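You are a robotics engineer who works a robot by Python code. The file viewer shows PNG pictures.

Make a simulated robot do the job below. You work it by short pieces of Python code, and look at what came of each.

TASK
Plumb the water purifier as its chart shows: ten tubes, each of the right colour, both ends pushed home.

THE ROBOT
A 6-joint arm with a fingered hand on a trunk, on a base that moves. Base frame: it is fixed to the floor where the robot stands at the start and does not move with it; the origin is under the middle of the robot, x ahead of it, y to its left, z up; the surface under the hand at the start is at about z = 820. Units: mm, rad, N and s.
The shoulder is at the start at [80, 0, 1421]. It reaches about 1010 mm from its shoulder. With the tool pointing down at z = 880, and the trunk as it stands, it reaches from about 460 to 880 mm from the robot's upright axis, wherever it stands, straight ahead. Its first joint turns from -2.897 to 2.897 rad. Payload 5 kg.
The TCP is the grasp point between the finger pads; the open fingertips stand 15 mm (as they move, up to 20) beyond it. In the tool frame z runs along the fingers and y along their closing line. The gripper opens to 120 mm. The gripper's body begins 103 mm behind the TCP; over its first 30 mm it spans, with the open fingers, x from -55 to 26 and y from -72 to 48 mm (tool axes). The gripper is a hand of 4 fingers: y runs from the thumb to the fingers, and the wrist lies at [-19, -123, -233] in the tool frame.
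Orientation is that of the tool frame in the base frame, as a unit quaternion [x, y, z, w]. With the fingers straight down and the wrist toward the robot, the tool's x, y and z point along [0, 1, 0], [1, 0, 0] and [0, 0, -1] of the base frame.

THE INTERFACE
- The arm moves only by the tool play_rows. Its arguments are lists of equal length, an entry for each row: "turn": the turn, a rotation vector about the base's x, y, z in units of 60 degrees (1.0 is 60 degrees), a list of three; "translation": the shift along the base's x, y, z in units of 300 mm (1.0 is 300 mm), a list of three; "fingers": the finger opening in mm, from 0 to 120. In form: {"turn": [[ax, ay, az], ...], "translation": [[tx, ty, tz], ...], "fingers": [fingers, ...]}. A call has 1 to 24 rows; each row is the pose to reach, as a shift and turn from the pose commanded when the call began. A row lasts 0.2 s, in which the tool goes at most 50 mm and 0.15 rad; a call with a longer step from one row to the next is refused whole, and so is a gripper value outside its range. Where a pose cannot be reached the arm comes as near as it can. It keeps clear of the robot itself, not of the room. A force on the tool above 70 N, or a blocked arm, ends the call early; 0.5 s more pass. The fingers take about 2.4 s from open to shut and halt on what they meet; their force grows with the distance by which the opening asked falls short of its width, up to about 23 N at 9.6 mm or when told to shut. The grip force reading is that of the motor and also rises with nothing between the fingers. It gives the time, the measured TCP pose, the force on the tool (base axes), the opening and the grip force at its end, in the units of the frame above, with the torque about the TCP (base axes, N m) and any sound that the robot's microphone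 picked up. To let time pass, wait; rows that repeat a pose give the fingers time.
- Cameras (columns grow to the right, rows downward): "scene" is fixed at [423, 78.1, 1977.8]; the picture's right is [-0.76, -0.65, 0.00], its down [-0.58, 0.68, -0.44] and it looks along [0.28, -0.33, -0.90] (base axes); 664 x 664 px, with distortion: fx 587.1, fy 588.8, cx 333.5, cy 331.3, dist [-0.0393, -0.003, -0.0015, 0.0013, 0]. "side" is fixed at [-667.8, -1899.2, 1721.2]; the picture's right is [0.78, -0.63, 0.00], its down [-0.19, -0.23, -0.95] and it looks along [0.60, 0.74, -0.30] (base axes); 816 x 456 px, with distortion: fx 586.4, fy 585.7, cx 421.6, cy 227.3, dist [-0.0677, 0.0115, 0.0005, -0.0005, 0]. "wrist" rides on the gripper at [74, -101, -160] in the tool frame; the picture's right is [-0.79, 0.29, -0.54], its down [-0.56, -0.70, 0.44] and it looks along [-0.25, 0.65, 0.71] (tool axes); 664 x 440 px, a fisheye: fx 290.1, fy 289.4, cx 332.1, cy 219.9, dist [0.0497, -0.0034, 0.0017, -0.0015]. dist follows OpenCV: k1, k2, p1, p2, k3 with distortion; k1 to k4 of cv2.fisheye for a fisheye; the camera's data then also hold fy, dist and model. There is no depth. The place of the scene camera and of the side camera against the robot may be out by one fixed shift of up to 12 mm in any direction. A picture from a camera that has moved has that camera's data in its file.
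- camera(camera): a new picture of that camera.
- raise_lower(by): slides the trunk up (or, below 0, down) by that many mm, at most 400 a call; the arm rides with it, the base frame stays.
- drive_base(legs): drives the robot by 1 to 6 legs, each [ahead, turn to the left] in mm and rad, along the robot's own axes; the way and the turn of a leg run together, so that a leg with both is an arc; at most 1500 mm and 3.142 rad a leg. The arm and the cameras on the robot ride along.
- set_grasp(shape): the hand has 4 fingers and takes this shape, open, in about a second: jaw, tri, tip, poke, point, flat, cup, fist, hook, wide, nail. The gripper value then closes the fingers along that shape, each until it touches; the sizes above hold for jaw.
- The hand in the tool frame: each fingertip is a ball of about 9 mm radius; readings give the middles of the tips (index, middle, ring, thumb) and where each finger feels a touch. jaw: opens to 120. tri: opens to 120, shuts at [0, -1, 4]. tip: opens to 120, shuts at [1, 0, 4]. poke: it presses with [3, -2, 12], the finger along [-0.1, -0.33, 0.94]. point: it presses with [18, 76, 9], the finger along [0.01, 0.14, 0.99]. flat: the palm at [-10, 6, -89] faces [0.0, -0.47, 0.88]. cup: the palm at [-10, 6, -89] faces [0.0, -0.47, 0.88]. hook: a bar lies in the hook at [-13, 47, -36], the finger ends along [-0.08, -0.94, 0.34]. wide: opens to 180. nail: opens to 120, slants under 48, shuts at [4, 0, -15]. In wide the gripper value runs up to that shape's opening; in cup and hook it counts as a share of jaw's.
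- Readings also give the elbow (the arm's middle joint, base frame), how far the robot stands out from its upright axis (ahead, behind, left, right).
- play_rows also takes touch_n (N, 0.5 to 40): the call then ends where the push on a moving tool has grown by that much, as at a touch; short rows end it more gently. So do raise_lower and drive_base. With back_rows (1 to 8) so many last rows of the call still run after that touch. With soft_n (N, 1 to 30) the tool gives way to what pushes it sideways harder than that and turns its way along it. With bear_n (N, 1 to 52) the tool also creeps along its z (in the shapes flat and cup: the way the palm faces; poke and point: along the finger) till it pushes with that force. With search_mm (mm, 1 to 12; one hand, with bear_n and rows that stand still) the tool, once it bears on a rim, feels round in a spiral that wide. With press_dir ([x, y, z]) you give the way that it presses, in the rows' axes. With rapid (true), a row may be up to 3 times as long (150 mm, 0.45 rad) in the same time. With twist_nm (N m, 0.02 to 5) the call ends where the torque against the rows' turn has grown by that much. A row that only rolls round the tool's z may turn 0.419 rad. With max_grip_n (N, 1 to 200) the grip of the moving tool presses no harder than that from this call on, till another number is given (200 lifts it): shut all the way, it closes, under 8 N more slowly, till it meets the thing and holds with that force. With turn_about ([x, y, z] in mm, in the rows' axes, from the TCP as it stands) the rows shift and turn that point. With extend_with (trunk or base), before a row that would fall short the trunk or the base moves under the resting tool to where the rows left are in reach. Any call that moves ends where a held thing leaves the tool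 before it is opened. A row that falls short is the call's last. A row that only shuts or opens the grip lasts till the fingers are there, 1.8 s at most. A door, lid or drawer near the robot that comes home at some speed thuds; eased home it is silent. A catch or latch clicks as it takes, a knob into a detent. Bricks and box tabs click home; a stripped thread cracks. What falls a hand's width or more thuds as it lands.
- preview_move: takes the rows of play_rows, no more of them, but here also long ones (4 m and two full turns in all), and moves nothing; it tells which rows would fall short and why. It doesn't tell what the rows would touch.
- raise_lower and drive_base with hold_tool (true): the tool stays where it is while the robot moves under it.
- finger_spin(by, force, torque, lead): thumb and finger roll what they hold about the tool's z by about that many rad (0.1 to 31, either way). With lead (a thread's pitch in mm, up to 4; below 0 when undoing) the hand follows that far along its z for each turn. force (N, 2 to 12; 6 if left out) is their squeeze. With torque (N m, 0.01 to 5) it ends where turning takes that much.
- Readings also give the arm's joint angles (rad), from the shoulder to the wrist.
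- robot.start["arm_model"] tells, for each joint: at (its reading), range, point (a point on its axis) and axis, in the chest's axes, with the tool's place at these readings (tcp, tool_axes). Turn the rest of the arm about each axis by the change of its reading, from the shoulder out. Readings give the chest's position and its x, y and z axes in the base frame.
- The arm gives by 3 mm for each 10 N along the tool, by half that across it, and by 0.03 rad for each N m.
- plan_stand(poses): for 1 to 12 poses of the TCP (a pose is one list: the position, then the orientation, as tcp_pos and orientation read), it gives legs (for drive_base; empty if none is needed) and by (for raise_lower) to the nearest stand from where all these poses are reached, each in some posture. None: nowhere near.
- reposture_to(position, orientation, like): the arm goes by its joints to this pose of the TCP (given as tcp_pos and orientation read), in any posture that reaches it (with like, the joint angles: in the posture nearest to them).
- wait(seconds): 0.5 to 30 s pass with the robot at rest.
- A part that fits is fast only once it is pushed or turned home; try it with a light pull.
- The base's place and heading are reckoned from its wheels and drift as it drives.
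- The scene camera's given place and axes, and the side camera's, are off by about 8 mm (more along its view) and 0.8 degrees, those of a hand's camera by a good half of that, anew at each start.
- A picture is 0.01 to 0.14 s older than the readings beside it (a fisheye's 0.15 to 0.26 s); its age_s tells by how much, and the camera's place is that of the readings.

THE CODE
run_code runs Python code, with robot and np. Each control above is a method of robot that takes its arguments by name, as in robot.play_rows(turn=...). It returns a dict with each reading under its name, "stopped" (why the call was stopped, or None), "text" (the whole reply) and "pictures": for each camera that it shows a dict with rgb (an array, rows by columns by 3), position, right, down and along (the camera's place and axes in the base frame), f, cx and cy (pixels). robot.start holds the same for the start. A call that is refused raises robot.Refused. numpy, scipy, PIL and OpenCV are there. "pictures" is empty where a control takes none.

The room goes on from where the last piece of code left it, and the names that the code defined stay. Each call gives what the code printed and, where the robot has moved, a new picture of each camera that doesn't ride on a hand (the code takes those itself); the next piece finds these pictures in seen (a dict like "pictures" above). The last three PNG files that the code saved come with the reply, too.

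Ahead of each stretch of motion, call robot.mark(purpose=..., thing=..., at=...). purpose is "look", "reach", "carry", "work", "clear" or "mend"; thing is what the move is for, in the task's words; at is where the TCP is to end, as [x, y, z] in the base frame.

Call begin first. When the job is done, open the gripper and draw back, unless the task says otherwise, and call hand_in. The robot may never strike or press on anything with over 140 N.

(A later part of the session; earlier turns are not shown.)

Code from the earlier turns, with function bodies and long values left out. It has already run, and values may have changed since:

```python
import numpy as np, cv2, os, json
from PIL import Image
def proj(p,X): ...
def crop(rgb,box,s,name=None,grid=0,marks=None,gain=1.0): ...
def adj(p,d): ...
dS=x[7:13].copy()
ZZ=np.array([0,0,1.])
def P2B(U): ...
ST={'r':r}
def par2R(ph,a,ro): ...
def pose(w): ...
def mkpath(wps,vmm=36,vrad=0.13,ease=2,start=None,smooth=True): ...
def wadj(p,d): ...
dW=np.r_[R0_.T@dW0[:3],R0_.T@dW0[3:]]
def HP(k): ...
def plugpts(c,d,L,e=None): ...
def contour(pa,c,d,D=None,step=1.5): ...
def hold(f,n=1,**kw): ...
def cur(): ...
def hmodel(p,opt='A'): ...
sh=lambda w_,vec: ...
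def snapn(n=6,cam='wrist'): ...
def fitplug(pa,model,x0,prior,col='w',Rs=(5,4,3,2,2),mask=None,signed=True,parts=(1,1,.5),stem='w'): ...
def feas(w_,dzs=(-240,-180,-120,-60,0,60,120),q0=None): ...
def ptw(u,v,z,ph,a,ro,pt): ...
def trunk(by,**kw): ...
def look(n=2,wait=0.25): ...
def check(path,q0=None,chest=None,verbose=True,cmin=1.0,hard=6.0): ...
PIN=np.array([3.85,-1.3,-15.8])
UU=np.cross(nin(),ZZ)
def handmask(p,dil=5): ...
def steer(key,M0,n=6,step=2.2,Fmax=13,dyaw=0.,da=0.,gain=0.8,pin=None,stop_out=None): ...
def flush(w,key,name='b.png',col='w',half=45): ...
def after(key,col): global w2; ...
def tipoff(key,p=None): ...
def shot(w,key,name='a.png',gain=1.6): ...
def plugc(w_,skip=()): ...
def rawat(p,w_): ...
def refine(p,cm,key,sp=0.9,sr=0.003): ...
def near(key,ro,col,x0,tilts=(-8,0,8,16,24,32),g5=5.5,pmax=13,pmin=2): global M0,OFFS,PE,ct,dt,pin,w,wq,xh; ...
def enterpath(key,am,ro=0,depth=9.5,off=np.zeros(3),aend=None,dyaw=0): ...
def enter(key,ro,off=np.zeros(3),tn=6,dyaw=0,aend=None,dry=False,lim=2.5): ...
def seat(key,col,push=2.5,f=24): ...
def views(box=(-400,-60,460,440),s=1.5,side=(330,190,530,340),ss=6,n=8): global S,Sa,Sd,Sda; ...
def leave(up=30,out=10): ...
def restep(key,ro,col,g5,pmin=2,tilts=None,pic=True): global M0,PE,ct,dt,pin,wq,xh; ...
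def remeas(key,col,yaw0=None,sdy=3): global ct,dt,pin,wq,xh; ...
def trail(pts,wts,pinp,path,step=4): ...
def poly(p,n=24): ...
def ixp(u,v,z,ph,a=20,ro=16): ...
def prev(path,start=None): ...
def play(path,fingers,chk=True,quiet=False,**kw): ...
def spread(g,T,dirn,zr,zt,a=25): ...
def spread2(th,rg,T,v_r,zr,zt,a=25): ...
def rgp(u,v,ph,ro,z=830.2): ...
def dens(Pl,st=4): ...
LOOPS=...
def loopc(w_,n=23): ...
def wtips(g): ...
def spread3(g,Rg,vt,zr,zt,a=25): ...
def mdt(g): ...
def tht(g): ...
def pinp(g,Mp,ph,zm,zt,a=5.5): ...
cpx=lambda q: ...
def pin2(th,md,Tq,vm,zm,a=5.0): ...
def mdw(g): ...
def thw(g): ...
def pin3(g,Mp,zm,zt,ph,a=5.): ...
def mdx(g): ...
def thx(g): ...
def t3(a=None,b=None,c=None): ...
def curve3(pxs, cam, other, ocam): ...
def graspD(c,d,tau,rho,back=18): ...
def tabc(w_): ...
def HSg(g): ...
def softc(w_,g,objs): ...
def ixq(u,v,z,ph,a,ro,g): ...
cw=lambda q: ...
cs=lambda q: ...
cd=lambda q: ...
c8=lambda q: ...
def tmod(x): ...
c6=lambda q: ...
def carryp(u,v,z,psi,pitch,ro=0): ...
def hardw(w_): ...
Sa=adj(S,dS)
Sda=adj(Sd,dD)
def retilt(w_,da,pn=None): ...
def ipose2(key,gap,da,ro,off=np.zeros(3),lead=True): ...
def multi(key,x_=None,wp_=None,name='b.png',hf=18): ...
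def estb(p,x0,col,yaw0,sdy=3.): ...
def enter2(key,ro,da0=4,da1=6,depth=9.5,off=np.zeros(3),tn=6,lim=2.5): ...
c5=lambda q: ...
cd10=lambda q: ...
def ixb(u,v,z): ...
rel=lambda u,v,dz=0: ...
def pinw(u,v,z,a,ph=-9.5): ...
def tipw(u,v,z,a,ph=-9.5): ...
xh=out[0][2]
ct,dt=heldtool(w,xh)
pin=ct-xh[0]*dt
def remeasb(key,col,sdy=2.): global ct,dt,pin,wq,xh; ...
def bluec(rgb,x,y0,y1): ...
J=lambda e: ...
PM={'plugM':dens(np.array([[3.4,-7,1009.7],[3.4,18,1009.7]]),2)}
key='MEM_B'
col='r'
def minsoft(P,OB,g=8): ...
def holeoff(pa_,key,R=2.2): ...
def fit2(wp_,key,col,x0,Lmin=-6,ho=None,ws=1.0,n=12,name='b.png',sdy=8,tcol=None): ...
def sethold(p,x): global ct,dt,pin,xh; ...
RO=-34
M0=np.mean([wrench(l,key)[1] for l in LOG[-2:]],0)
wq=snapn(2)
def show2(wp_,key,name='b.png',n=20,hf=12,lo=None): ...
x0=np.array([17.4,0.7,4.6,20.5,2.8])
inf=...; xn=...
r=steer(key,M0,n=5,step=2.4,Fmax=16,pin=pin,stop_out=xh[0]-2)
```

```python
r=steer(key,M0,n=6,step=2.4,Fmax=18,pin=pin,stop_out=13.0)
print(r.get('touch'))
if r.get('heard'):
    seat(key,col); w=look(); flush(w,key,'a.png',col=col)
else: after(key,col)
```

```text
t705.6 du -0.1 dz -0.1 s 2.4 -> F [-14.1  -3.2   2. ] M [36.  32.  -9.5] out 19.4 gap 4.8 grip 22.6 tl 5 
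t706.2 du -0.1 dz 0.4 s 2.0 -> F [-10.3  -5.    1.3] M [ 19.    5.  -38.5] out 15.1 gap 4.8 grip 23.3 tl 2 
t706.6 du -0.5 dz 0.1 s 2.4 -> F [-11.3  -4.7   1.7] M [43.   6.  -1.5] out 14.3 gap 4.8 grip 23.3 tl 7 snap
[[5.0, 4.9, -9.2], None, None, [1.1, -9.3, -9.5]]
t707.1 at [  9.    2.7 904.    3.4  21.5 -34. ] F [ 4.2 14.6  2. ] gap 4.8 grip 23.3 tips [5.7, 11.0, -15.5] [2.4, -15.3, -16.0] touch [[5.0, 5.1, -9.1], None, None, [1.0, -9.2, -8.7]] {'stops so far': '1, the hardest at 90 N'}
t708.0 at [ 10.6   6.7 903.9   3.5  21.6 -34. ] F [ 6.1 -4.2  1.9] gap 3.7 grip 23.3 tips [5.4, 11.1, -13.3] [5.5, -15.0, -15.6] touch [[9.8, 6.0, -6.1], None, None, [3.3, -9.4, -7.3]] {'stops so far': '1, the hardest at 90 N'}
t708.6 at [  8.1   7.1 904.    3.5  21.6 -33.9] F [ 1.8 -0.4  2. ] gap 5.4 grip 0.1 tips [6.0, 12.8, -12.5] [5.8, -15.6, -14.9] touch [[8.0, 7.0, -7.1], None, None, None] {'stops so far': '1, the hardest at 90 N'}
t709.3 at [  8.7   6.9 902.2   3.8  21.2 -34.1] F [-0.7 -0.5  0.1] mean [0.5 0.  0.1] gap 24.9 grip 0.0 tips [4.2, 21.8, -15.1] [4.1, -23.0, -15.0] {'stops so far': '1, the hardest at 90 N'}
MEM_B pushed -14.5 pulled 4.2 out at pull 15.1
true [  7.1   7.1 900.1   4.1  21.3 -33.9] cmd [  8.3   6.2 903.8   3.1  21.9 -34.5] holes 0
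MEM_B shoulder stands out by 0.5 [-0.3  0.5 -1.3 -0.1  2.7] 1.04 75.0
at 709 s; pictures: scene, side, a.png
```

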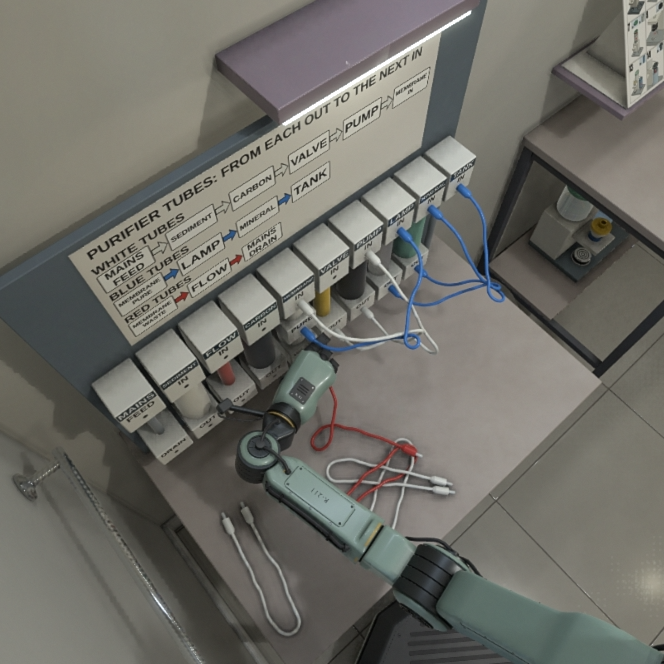

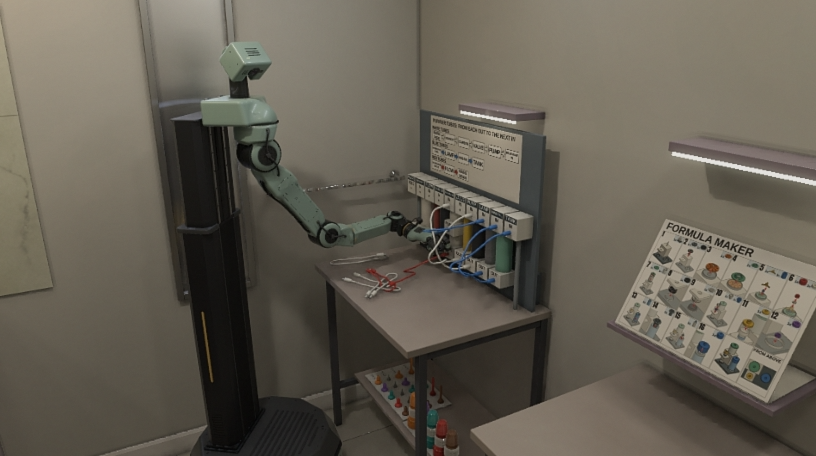

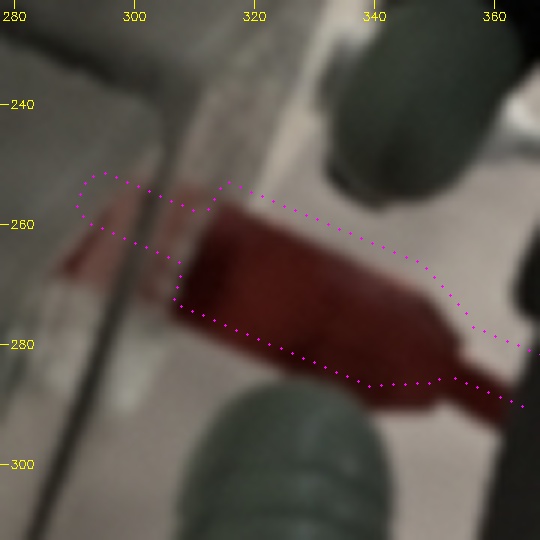

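```python
ST['cmd']=w['true'].copy()
views((-330,-20,200,440),2.0,side=(340,220,460,310),ss=9,n=10)
c0=cur()
for vec in ([0,0,0],[-14,12,10],[-18,20,16],[-22,30,20],[-30,45,28],[-45,70,40]):
    p_=c0+np.r_[vec,0,0,0]; print(vec,softc(p_,25,{**PM,'B3':LOOPS['B3'],'own':dens(np.array([[3.4,-7,909.7],[3.4,25,909.7],[0,70,900]]),2)}))
```

```text
[0, 0, 0] plugM:13(9) B3:11(9) own:8(23) tab 58 hard 23
[-14, 12, 10] plugM:22(15) B3:20(9) own:13(23) tab 68 hard 29
[-18, 20, 16] plugM:19(15) B3:14(15) own:19(23) tab 74 hard 35
[-22, 30, 20] plugM:23(15) B3:10(15) own:26(23) tab 78 hard 44
[-30, 45, 28] plugM:32(15) B3:9(15) own:38(23) tab 86 hard 57
[-45, 70, 40] plugM:57(15) B3:27(15) own:59(23) tab 98 hard 81
at 709 s; pictures: b.png, c.png
```

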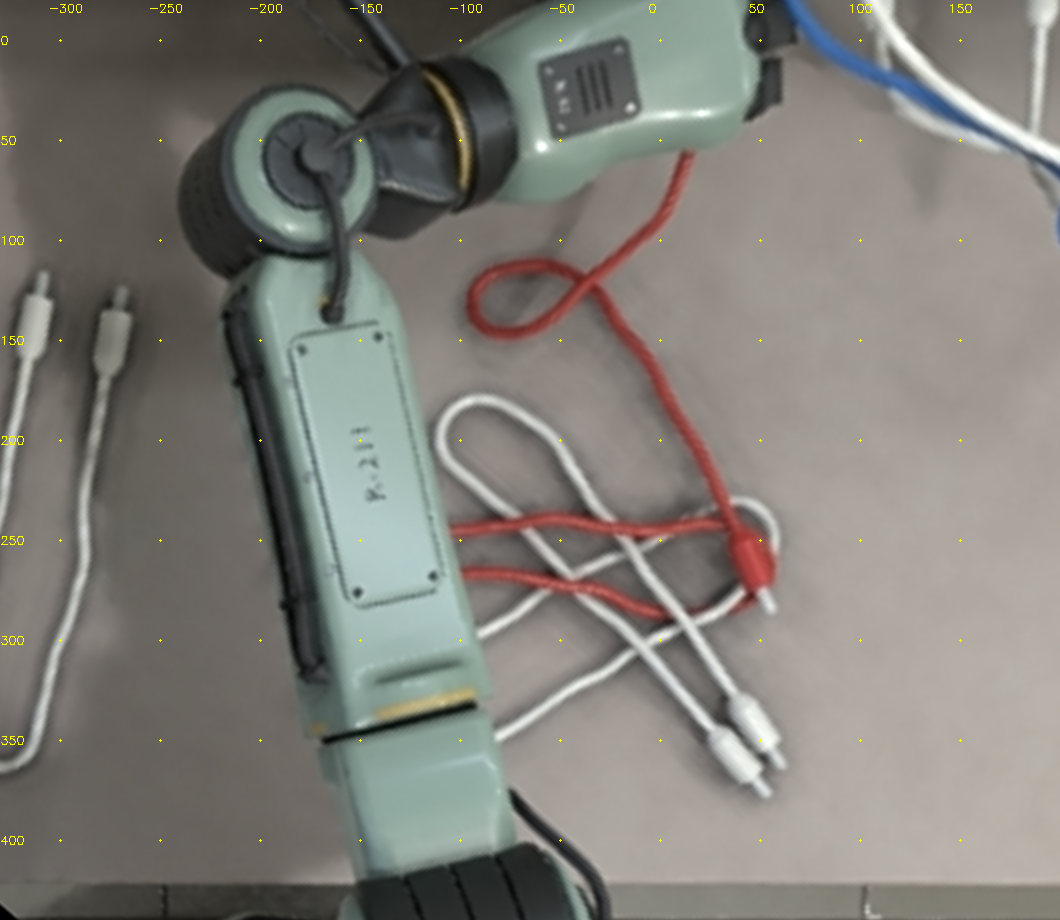

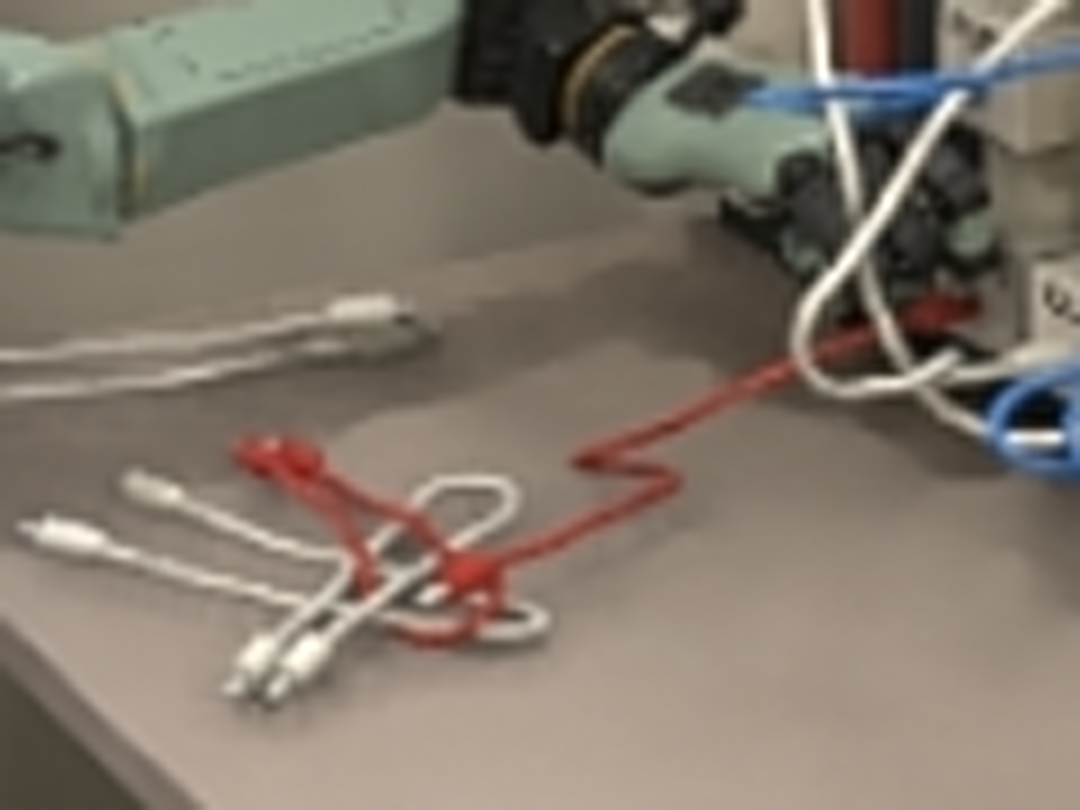

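```python
Image.fromarray(crop(Sa['rgb'],(300,380,440,490),8,gain=1.3,grid=10)).save('a.png')
Image.fromarray(crop(Sda['rgb'],(365,245,455,300),13,gain=1.5,grid=10)).save('b.png')
```

```text
at 709 s; pictures: a.png, b.png
```

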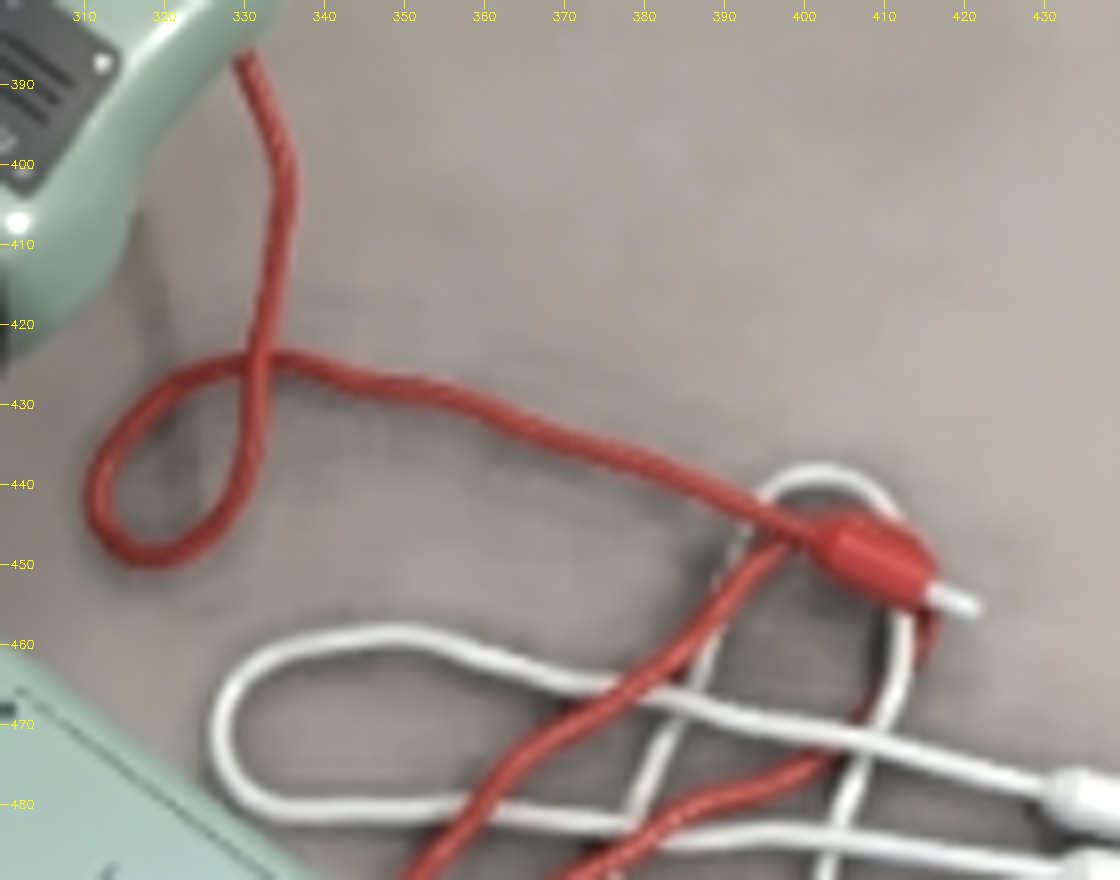

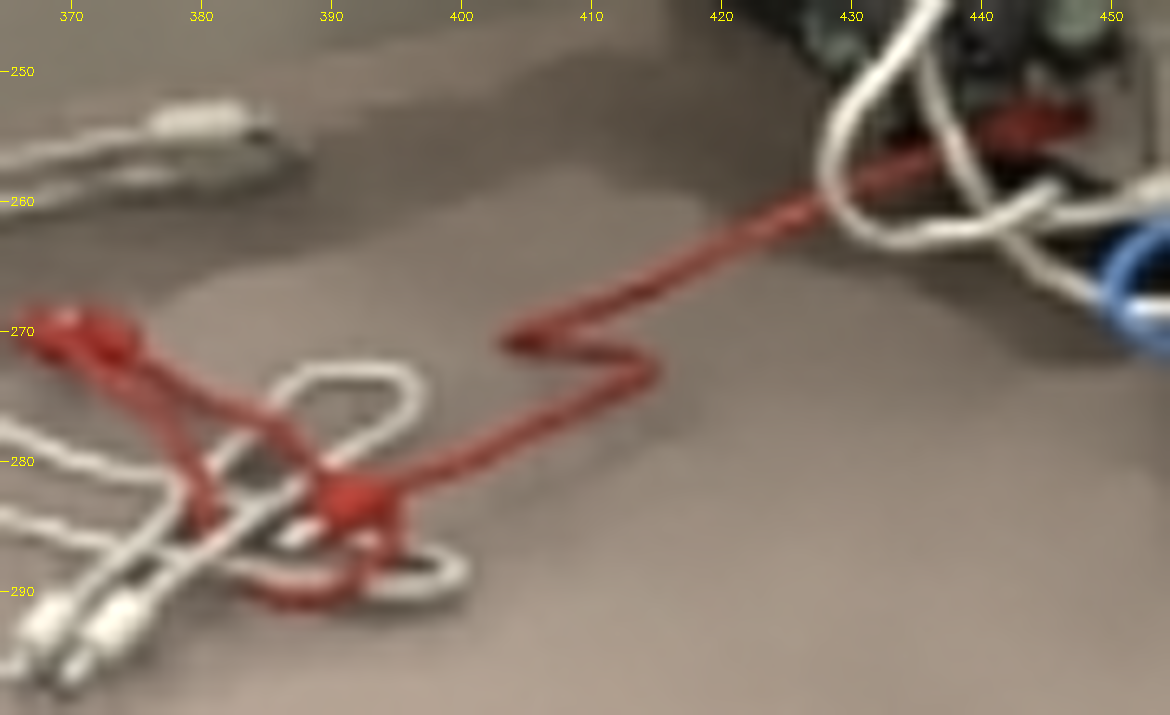

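```python
L2=curve3([(422,455.5),(416,453),(400,446.5),(390,442),(378,437),(365,433),(352,428),(342,426.5),(333,424.5)],Sa,np.array([(386,286),(389,284.5),(395,282),(400,280.3),(405,277.5),(410,275.5),(414.5,273.3)],float),Sda); print(L2)
Lp=curve3([(324,426),(316,432),(311.5,441),(318,449)],Sa,np.array([(414.5,273),(410,271.8),(404,271)],float),Sda); print(Lp)
L1=curve3([(327,445),(331,432),(334,412),(335,400),(330,387)],Sa,np.array([(404,270.5),(412,267.5),(420,263.5),(428,260),(436,256.5)],float),Sda); print(L1)
R2p=curve3([(397,448),(388,457),(377,467),(364,475),(357,484)],Sa,np.array([(394,283),(390,281),(386,277),(380,275.5),(375,272)],float),Sda); print(R2p)
```

```text
[[ 51. 288. 849.   0.]
 [ 46. 276. 849.   0.]
 [ 32. 247. 847.   0.]
 [ 23. 227. 845.   0.]
 [ 13. 204. 844.   0.]
 [ -1. 181. 842.   0.]
 [-13. 156. 839.   0.]
 [-25. 139. 836.   0.]
 [-36. 124. 833.   0.]]
[[-51. 113. 828.   1.]
 [-70. 111. 823.   0.]
 [-89. 119. 822.   0.]
 [-90. 141. 828.   1.]]
[[-73. 149. 838.   0.]
 [-52. 137. 852.   1.]
 [-26. 115. 872.   0.]
 [-11. 101. 885.   0.]
 [ -3.  77. 894.   0.]]
[[ 26. 244. 842.   0.]
 [  1. 245. 839.   0.]
 [-29. 246. 841.   0.]
 [-57. 240. 835.   0.]
 [-78. 244. 832.   0.]]
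at 709 s; pictures: none, as the robot has not moved
```

```python
R1a=dens(np.r_[[[3.4,-7,909.7],[3.4,25,909.7],[2,52,904]],L1[::-1,:3]],3)
R1b=dens(np.r_[L1[:1,:3],Lp[::-1,:3],L2[::-1,:3]],3)
OB={**PM,'B3':LOOPS['B3'],'W2':LOOPS['W2'],'W1':LOOPS['W1'],'leg1':R1a,'leg2':R1b}
cpt=np.array([-31,119.5,868.]); PH=-30
gq=ptw(*cpt,PH,28,0,PIN); R_=par2R(*gq[3:]); gcg=sh(gq,13*R_[:,2]); pre=sh(gq,-24*R_[:,2])
c0=cur()
P=mkpath([c0+[-16,12,11,0,0,0],c0+[-36,50,30,-6,2,4],[-48,115,905,-24,27,-8],pre],vmm=26)
for p in P: print(p.round(0),softc(p,30,OB))
print(softc(gq,32,OB)); print(softc(gcg,32,OB))
check(P); prev(P); print(feas(gcg,dzs=(-53,)))
for q in ((-55,175,1020),(-60,190,1000),(-50,225,880)): 
    p=ptw(*q,-22,24,0,PIN); print(feas(p,dzs=(-53,0,47)),softc(p,0,{k:OB[k] for k in ('B3','W2','W1')}))
```

```text
[  1.  12. 904.   4.  21. -34.] plugM:17(9) B3:14(9) W2:87(10) W1:49(16) leg1:10(23) leg2:99(14) tab 62 hard 27
[ -9.  23. 912.   3.  22. -33.] plugM:22(15) B3:19(15) W2:82(9) W1:62(16) leg1:16(23) leg2:96(14) tab 70 hard 30
[-21.  42. 922.   0.  23. -31.] plugM:28(15) B3:11(15) W2:76(9) W1:79(16) leg1:31(23) leg2:94(14) tab 82 hard 40
[-30.  63. 924.  -5.  24. -27.] plugM:51(15) B3:24(15) W2:79(9) W1:92(16) leg1:38(23) leg2:91(14) tab 88 hard 48
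[-36.  79. 920. -10.  25. -22.] plugM:73(15) B3:41(15) W2:86(9) W1:99(16) leg1:40(23) leg2:88(14) tab 88 hard 54
[-40.  93. 914. -16.  26. -16.] plugM:94(15) B3:60(15) W2:95(9) W1:105(16) leg1:38(23) leg2:84(14) tab 85 hard 56
[-42. 106. 905. -21.  26. -11.] plugM:111(9) B3:81(9) W2:105(9) W1:111(16) leg1:32(23) leg2:76(24) tab 80 hard 61
[-40. 117. 892. -25.  27.  -6.] plugM:126(9) B3:94(9) W2:117(9) W1:115(15) leg1:26(23) leg2:62(23) tab 72 hard 70
[-37. 124. 880. -29.  28.  -2.] plugM:135(7) B3:103(9) W2:127(9) W1:116(15) leg1:22(23) leg2:46(16) tab 63 hard 78
[-33. 126. 873. -30.  28.   0.] plugM:138(7) B3:108(9) W2:133(9) W1:117(15) leg1:19(24) leg2:38(16) tab 57 hard 83
plugM:128(0) B3:110(9) W2:134(0) W1:110(15) leg1:9(24) leg2:23(23) tab 36 hard 74
plugM:121(0) B3:112(7) W2:136(0) W1:109(15) leg1:8(18) leg2:12(20) tab 24 hard 63
rows 10 ik True margin (0.08, 4, 8) hard (26.7, 0, 'front', 0) fingers (10.1, 16, 'front', 0) dq 0.11 q_end [-0.11  0.39  1.47 -0.83 -1.93  2.22]
every row is in reach
fingertips at the last pose, as now bent (base frame): [[632.0, -208.0, 892.0], [621.0, -166.0, 923.0], [605.0, -149.0, 921.0], [659.0, -173.0, 892.0]]
 -53:m0.17j4c63q7=2.3
 -53:m-0.18j4c99q7=1.7 0:m-0.10j4c99q7=1.9 47:m-0.02j4c99q7=2.0 B3:108(15) W2:108(15) W1:169(15) tab 188 hard 128
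 -53:m-0.17j4c99q7=1.8 0:m-0.09j4c99q7=1.9 47:m-0.00j4c99q7=2.0 B3:122(15) W2:128(15) W1:174(16) tab 168 hard 142
 -53:m0.01j4c91q7=2.1 0:m0.12j4c91q7=2.2 47:m0.22j4c91q7=2.3 B3:184(9) W2:185(0) W1:176(15) tab 48 hard 91
at 709 s; pictures: scene, side
```

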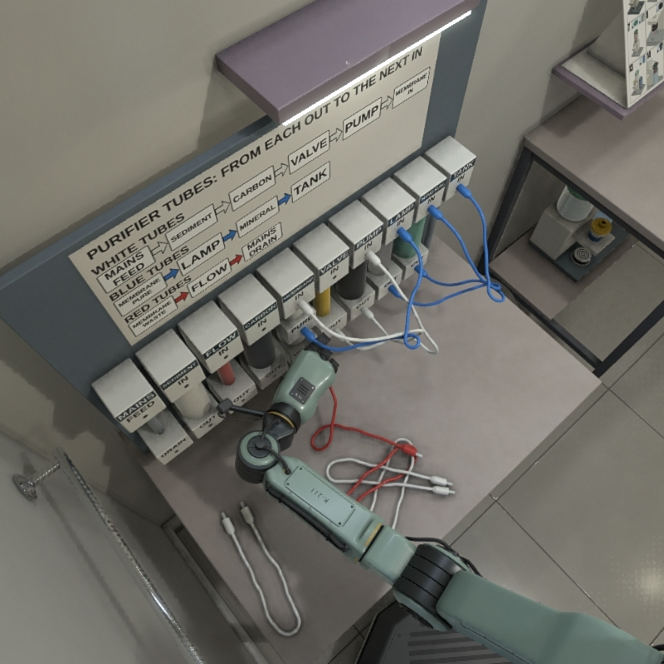

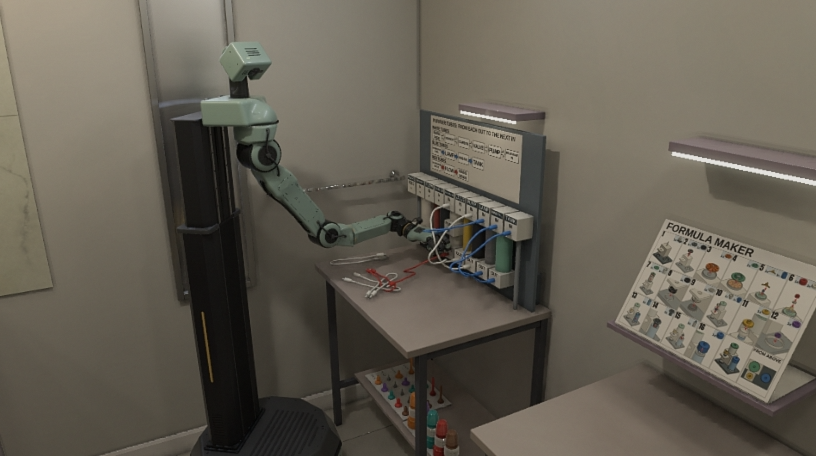

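```python
for q in ((-50,170,1025),(-50,225,880)):
  for ph,a in ((-10,25),(0,25),(10,25),(0,35)):
    p=ptw(*q,ph,a,0,PIN); print(q,ph,a,feas(p,dzs=(-53,47)),softc(p,0,{k:OB[k] for k in ('B3','W2','W1')}))
robot.mark(purpose='clear',thing='red tube at WASTE',at=P2B(P[3][:3]).tolist())
P=mkpath([c0+[-16,12,11,0,0,0],c0+[-36,50,30,-6,2,4],[-48,112,903,-20,28,-8],pre+[0,0,0,3,0,0]],vmm=26)
r=play(P,np.linspace(25,32,len(P)).round(0).tolist())
w=look(3)
cp=P2B(R1a[::4]); mk=[tuple(q)+((255,255,0),) for q in proj(w['cam'],cp)]+[tuple(q)+((0,255,255),) for q in proj(w['cam'],P2B(R1b[::5]))]
Image.fromarray(crop(w['rgb'],(130,110,470,390),3.2,gain=1.5,marks=mk)).save('a.png')
```

```text
(-50, 170, 1025) -10 25  -53:m-0.06j4c99q7=1.6 47:m0.12j4c99q7=1.8 B3:93(15) W2:88(15) W1:155(15) tab 193 hard 148
(-50, 170, 1025) 0 25  -53:m0.02j4c99q7=1.5 47:m0.23j4c99q7=1.7 B3:87(15) W2:78(15) W1:149(15) tab 193 hard 166
(-50, 170, 1025) 10 25  -53:m0.10j4c99q7=1.3 47:m0.34j4c99q7=1.5 B3:78(15) W2:69(15) W1:145(15) tab 193 hard 182
(-50, 170, 1025) 0 35  -53:m0.18j4c99q7=1.6 47:m0.39j4c99q7=1.8 B3:89(16) W2:82(15) W1:150(15) tab 192 hard 190
(-50, 225, 880) -10 25  -53:m0.16j4c90q7=1.9 47:m0.37j4c90q7=2.1 B3:178(9) W2:189(9) W1:165(15) tab 48 hard 90
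(-50, 225, 880) 0 25  -53:m0.28j4c90q7=1.8 47:m0.50j4c90q7=2.0 B3:172(9) W2:183(9) W1:156(15) tab 48 hard 90
(-50, 225, 880) 10 25  -53:m0.41j4c90q7=1.6 47:m0.64j4c90q7=1.8 B3:166(9) W2:177(9) W1:148(15) tab 48 hard 90
(-50, 225, 880) 0 35  -53:m0.45j4c77q7=1.9 47:m0.65j4c77q7=2.1 B3:181(9) W2:192(15) W1:159(15) tab 47 hard 77
rows 10 ik True margin (0.11, 4, 9) hard (26.7, 0, 'front', 0) fingers (9.9, 16, 'front', 0) dq 0.10 q_end [-0.11  0.37  1.51 -0.83 -1.9   2.18]
t711.7 at [-31.8 126.1 875.8 -27.4  27.9  -0.3] F [-0.1  0.1 -0.1] gap 32.1 grip 0.0 tips [3.8, 25.2, -15.2] [3.0, -26.2, -17.2] {'stops so far': '1, the hardest at 90 N'}
true [-33.4 126.7 875.6 -27.1  27.7  -0.1] cmd [-33.5 126.4 873.4 -27.   28.    0. ] holes 1
at 712 s; pictures: scene, side, a.png
```

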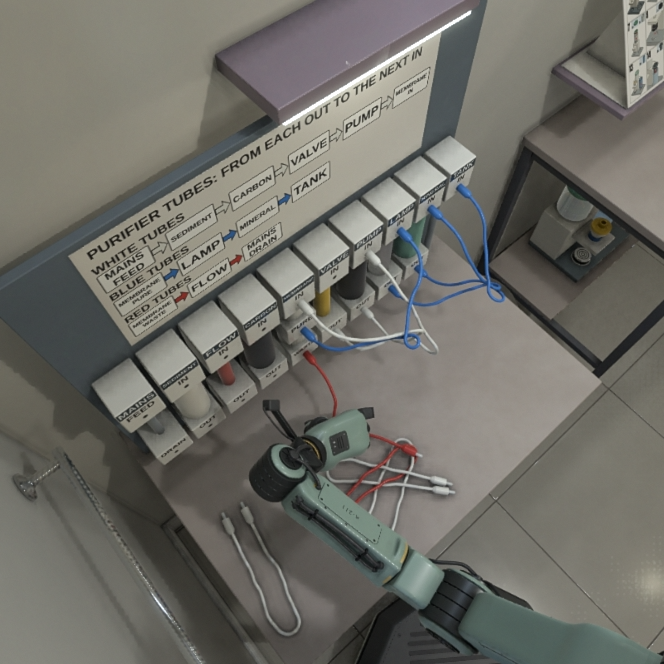

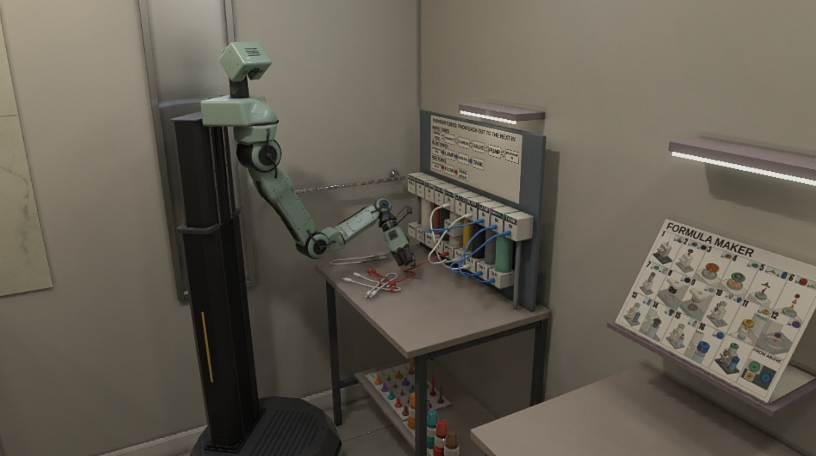

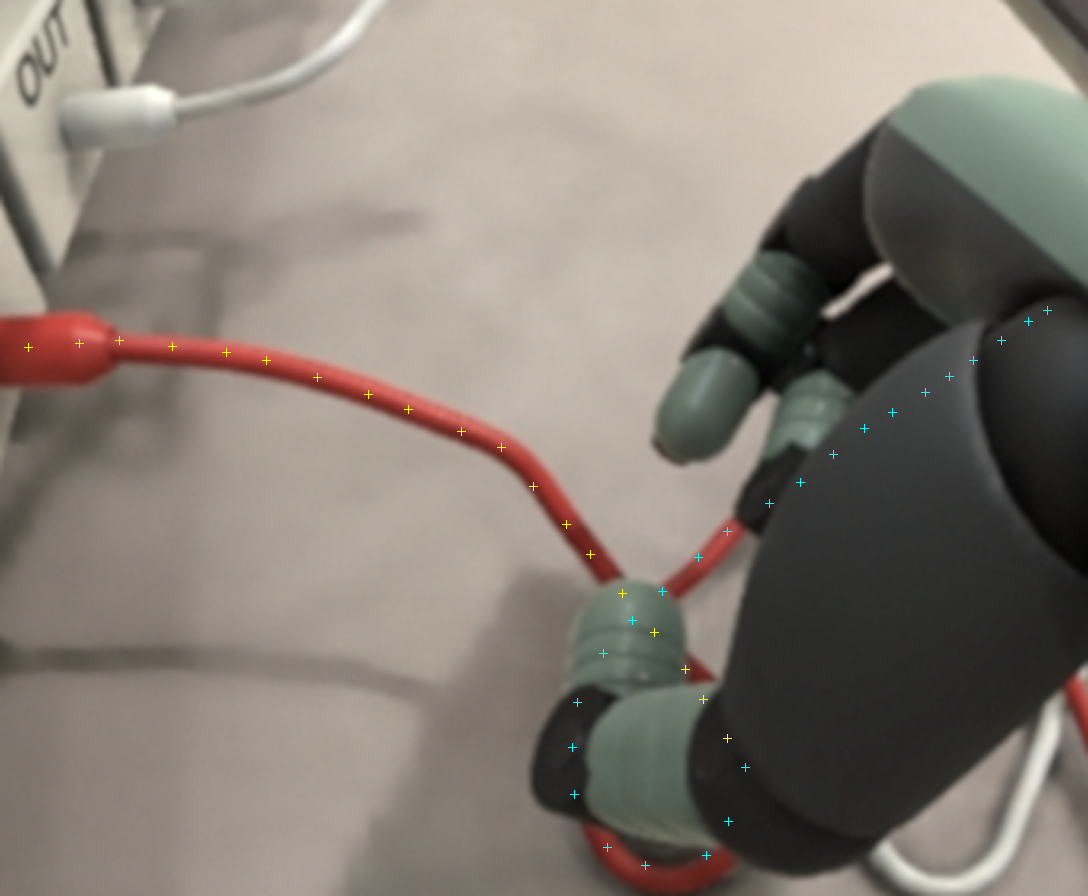

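```python
ST['cmd']=w['true'].copy()
gq=ptw(*cpt,-29,28,0,PIN); R_=par2R(*gq[3:]); gcg=sh(gq,14*R_[:,2])
robot.mark(purpose='mend',thing='looped free end of the red tube',at=P2B(gcg[:3]).tolist())
P=mkpath([gcg],vmm=14,ease=1)
r=play(P,np.linspace(32,26,len(P)).round(0).tolist(),chk=False)
r=hold(0,1)
robot.mark(purpose='mend',thing='looped free end of the red tube',at=P2B([-50,170,1010]).tolist())
r=play(mkpath([ptw(-42,140,885,-18,28,0,PIN),ptw(-50,168,920,-4,30,0,PIN)],vmm=18,ease=1),0)
r=trunk(100)
w=look(2)
Image.fromarray(crop(w['rgb'],(60,60,560,420),2.4,gain=1.4)).save('a.png')
views((-330,-20,200,440),2.0,side=(340,200,460,310),ss=8,n=6)
```

```text
t713.0 at [-23.7 108.9 841.3 -29.1  27.9   0.1] F [0.2 0.6 0.1] gap 26.2 grip 0.1 tips [4.2, 22.3, -14.8] [2.8, -22.7, -16.0] {'stops so far': '1, the hardest at 90 N'}
t714.7 at [-23.7 108.8 841.2 -29.1  27.9   0.1] F [ 0.7 -0.3 -0.5] mean [-0.3 -0.   0.2] gap 0.1 grip 20.5 tips [6.5, 5.7, -13.6] [3.1, -9.7, -16.0] {'stops so far': '1, the hardest at 90 N'}
rows 6 ik True margin (0.18, 4, 0) hard (67.9, 11, 'table', 0) fingers (30.4, 14, 'table', 0) dq 0.12 q_end [-0.12  0.14  1.92 -0.79 -1.73  1.81]
t716.4 at [-48.  162.5 905.7  -4.3  30.   -0.1] F [0.7 0.2 0.5] gap 0.1 grip 23.2 tips [5.9, 3.7, -15.9] [2.3, -8.2, -16.6] {'stops so far': '1, the hardest at 90 N'}
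t718.2 at [ -47.1  161.7 1003.4   -4.5   29.8   -0.1] F [ 1.5 -2.7 -2.9] gap 0.1 grip 23.1 tips [5.9, 3.7, -15.9] [2.3, -8.2, -16.6] {'stops so far': '1, the hardest at 90 N'}
true [ -47.2  163.2 1004.4   -4.3   29.7   -0.2] cmd [ -48.4  163.5 1004.4   -4.    30.     0. ] holes 4
at 722 s; pictures: scene, side, a.png, b.png, c.png
```

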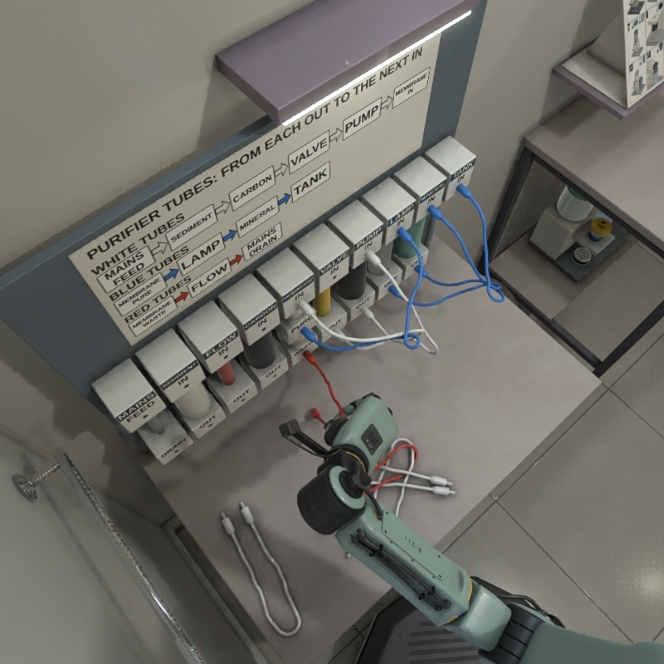

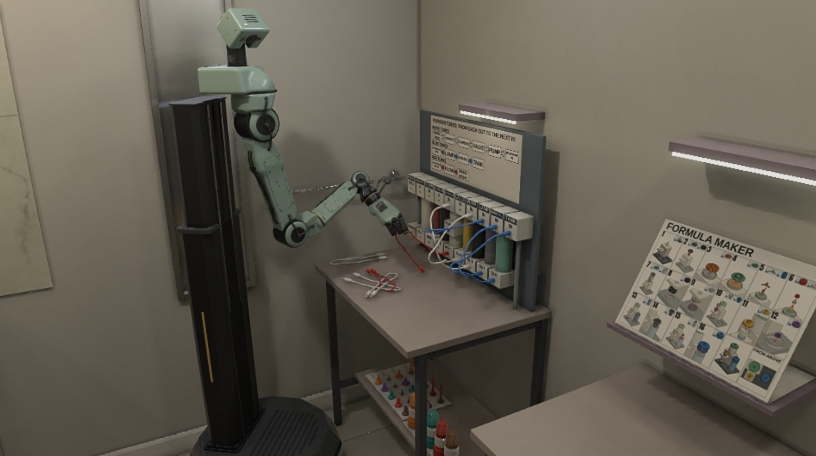

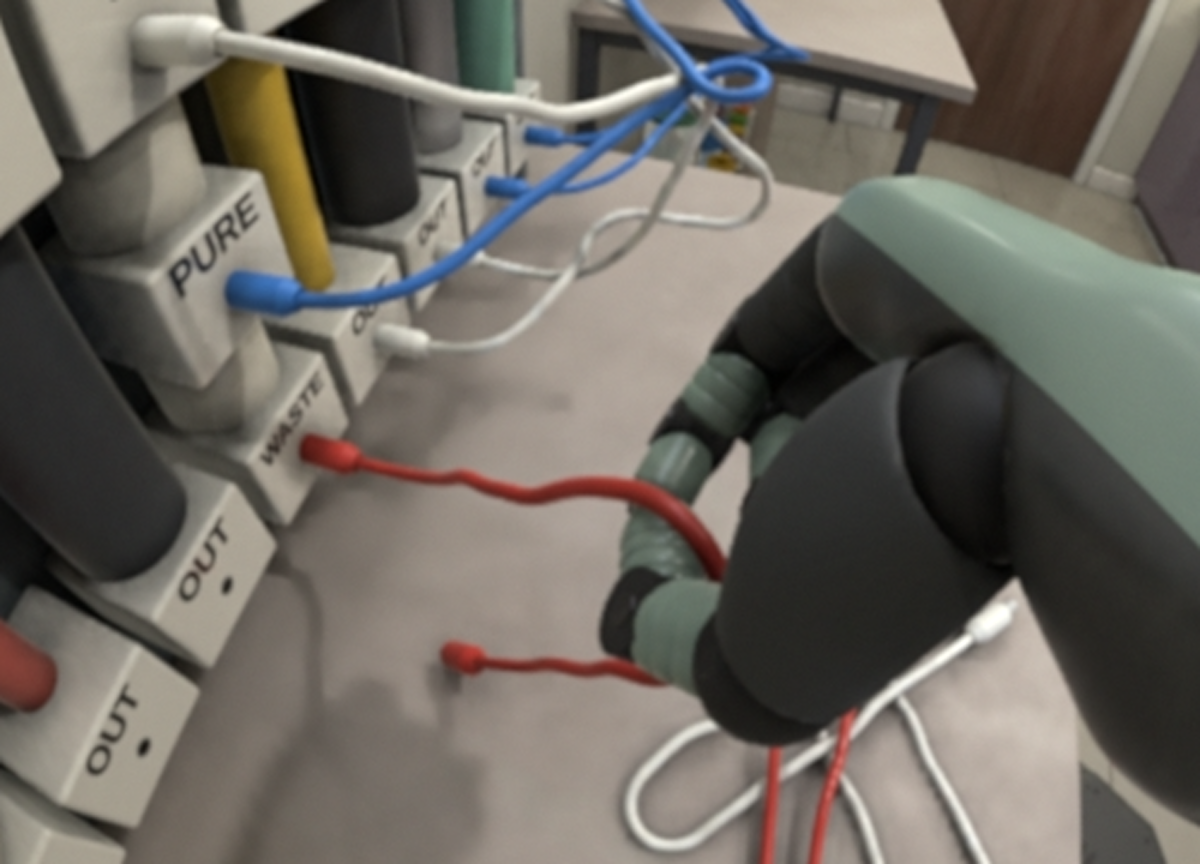

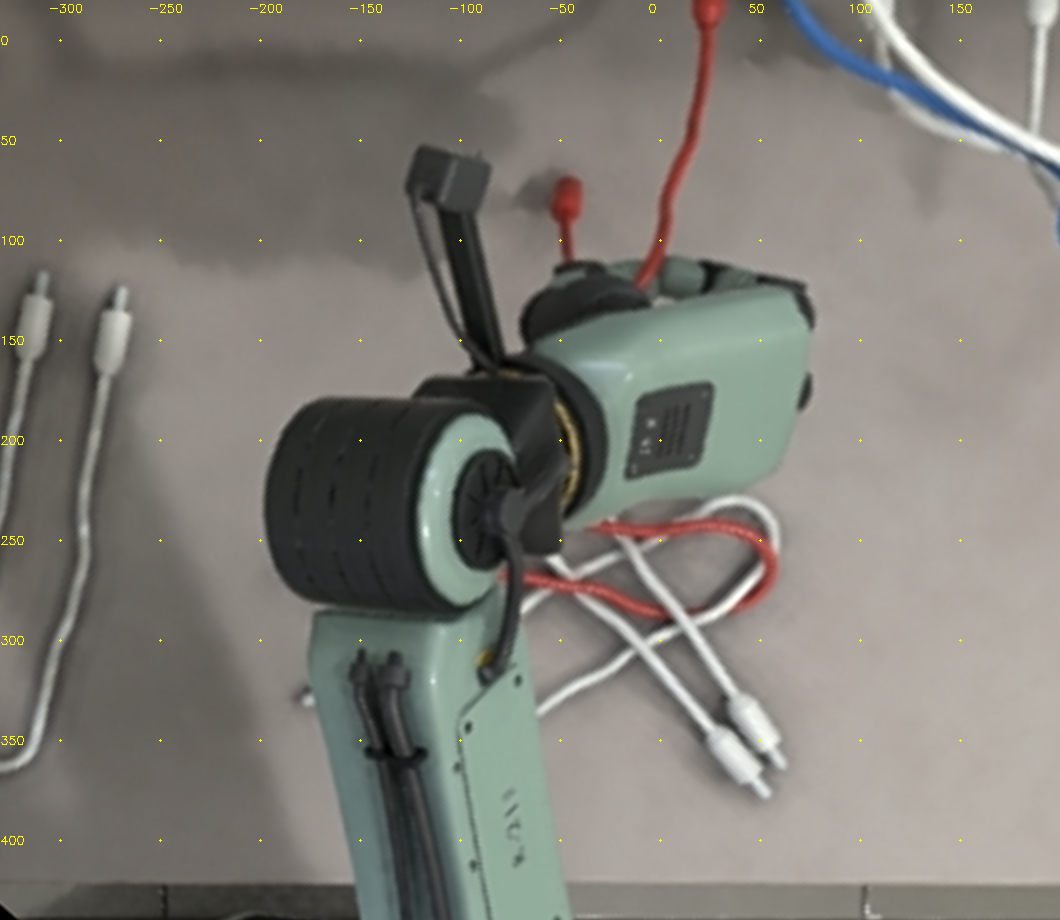

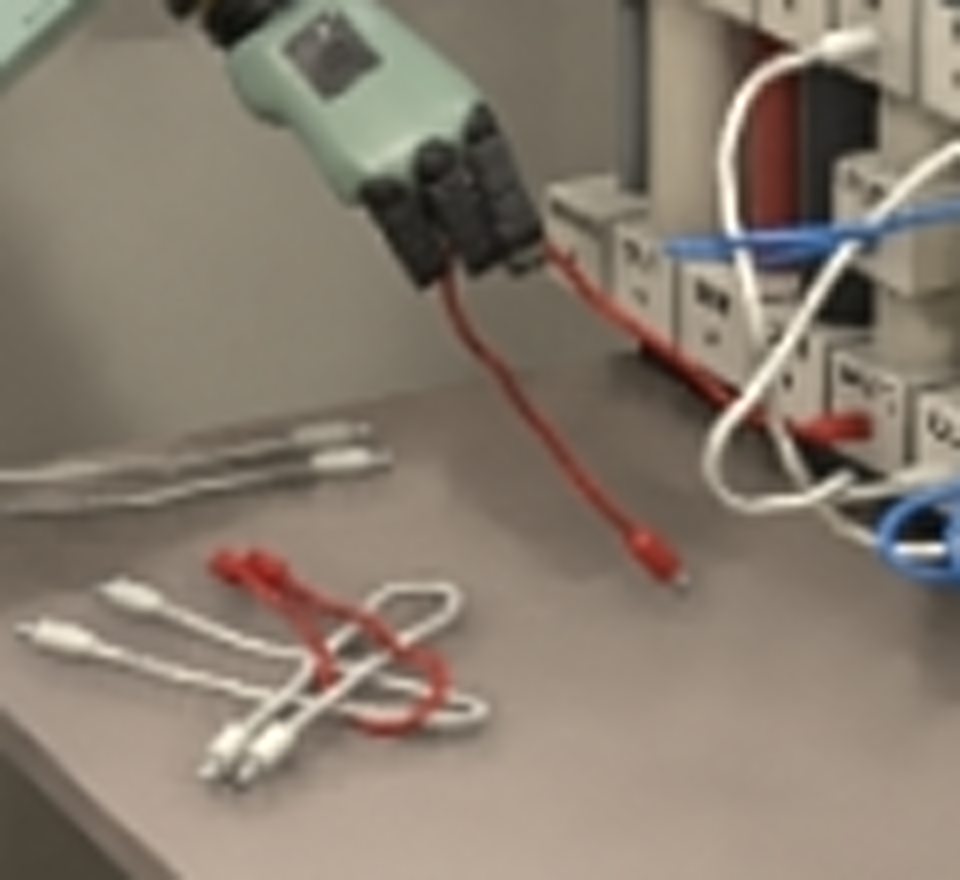

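```python
ST['cmd']=w['true'].copy()
wp=[ptw(-120,140,1045,2,30,0,PIN),ptw(-115,190,1005,6,29,0,PIN),ptw(-66,228,898,10,25,0,PIN)]
P=mkpath(wp,vmm=22); rp=prev(P)
if 'every row' not in rp['text']: raise RuntimeError
robot.mark(purpose='mend',thing='looped free end of the red tube',at=P2B(wp[-1][:3]).tolist())
r=play(P,0)
r=hold(36,1)
w=look(2)
Image.fromarray(crop(w['rgb'],(60,60,560,420),2.4,gain=1.4)).save('a.png')
views((-330,-20,200,440),2.0,side=(340,200,460,310),ss=8,n=6)
```

```text
every row is in reach
fingertips at the last pose, as now bent (base frame): [[554.0, -151.0, 900.0], [515.0, -146.0, 941.0], [492.0, -145.0, 940.0], [549.0, -139.0, 900.0]]
rows 13 ik True margin (0.25, 4, 3) hard (107.9, 11, 'table', 12) fingers (66.9, 14, 'table', 12) dq 0.05 q_end [-0.14 -0.1   1.86 -0.69 -1.44  1.8 ]
t727.5 at [-65.6 225.3 882.9   9.9  25.4  -0.1] F [ 0.4 -0.6 -0.1] gap 0.1 grip 23.2 tips [5.9, 3.7, -15.9] [2.3, -8.2, -16.6] {'stops so far': '1, the hardest at 90 N'}
t728.8 at [-65.8 225.4 883.    9.9  25.3  -0.1] F [ 0.6  0.4 -0.5] mean [ 0.1 -0.4 -0.2] gap 42.6 grip 0.0 tips [3.2, 31.9, -15.5] [3.1, -27.7, -16.6] {'stops so far': '1, the hardest at 90 N'}
true [-64.9 225.6 882.4  10.1  25.6  -0.2] cmd [-65.3 224.6 882.1  10.   25.    0. ] holes 2
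at 729 s; pictures: scene, side, a.png, b.png, c.png
```

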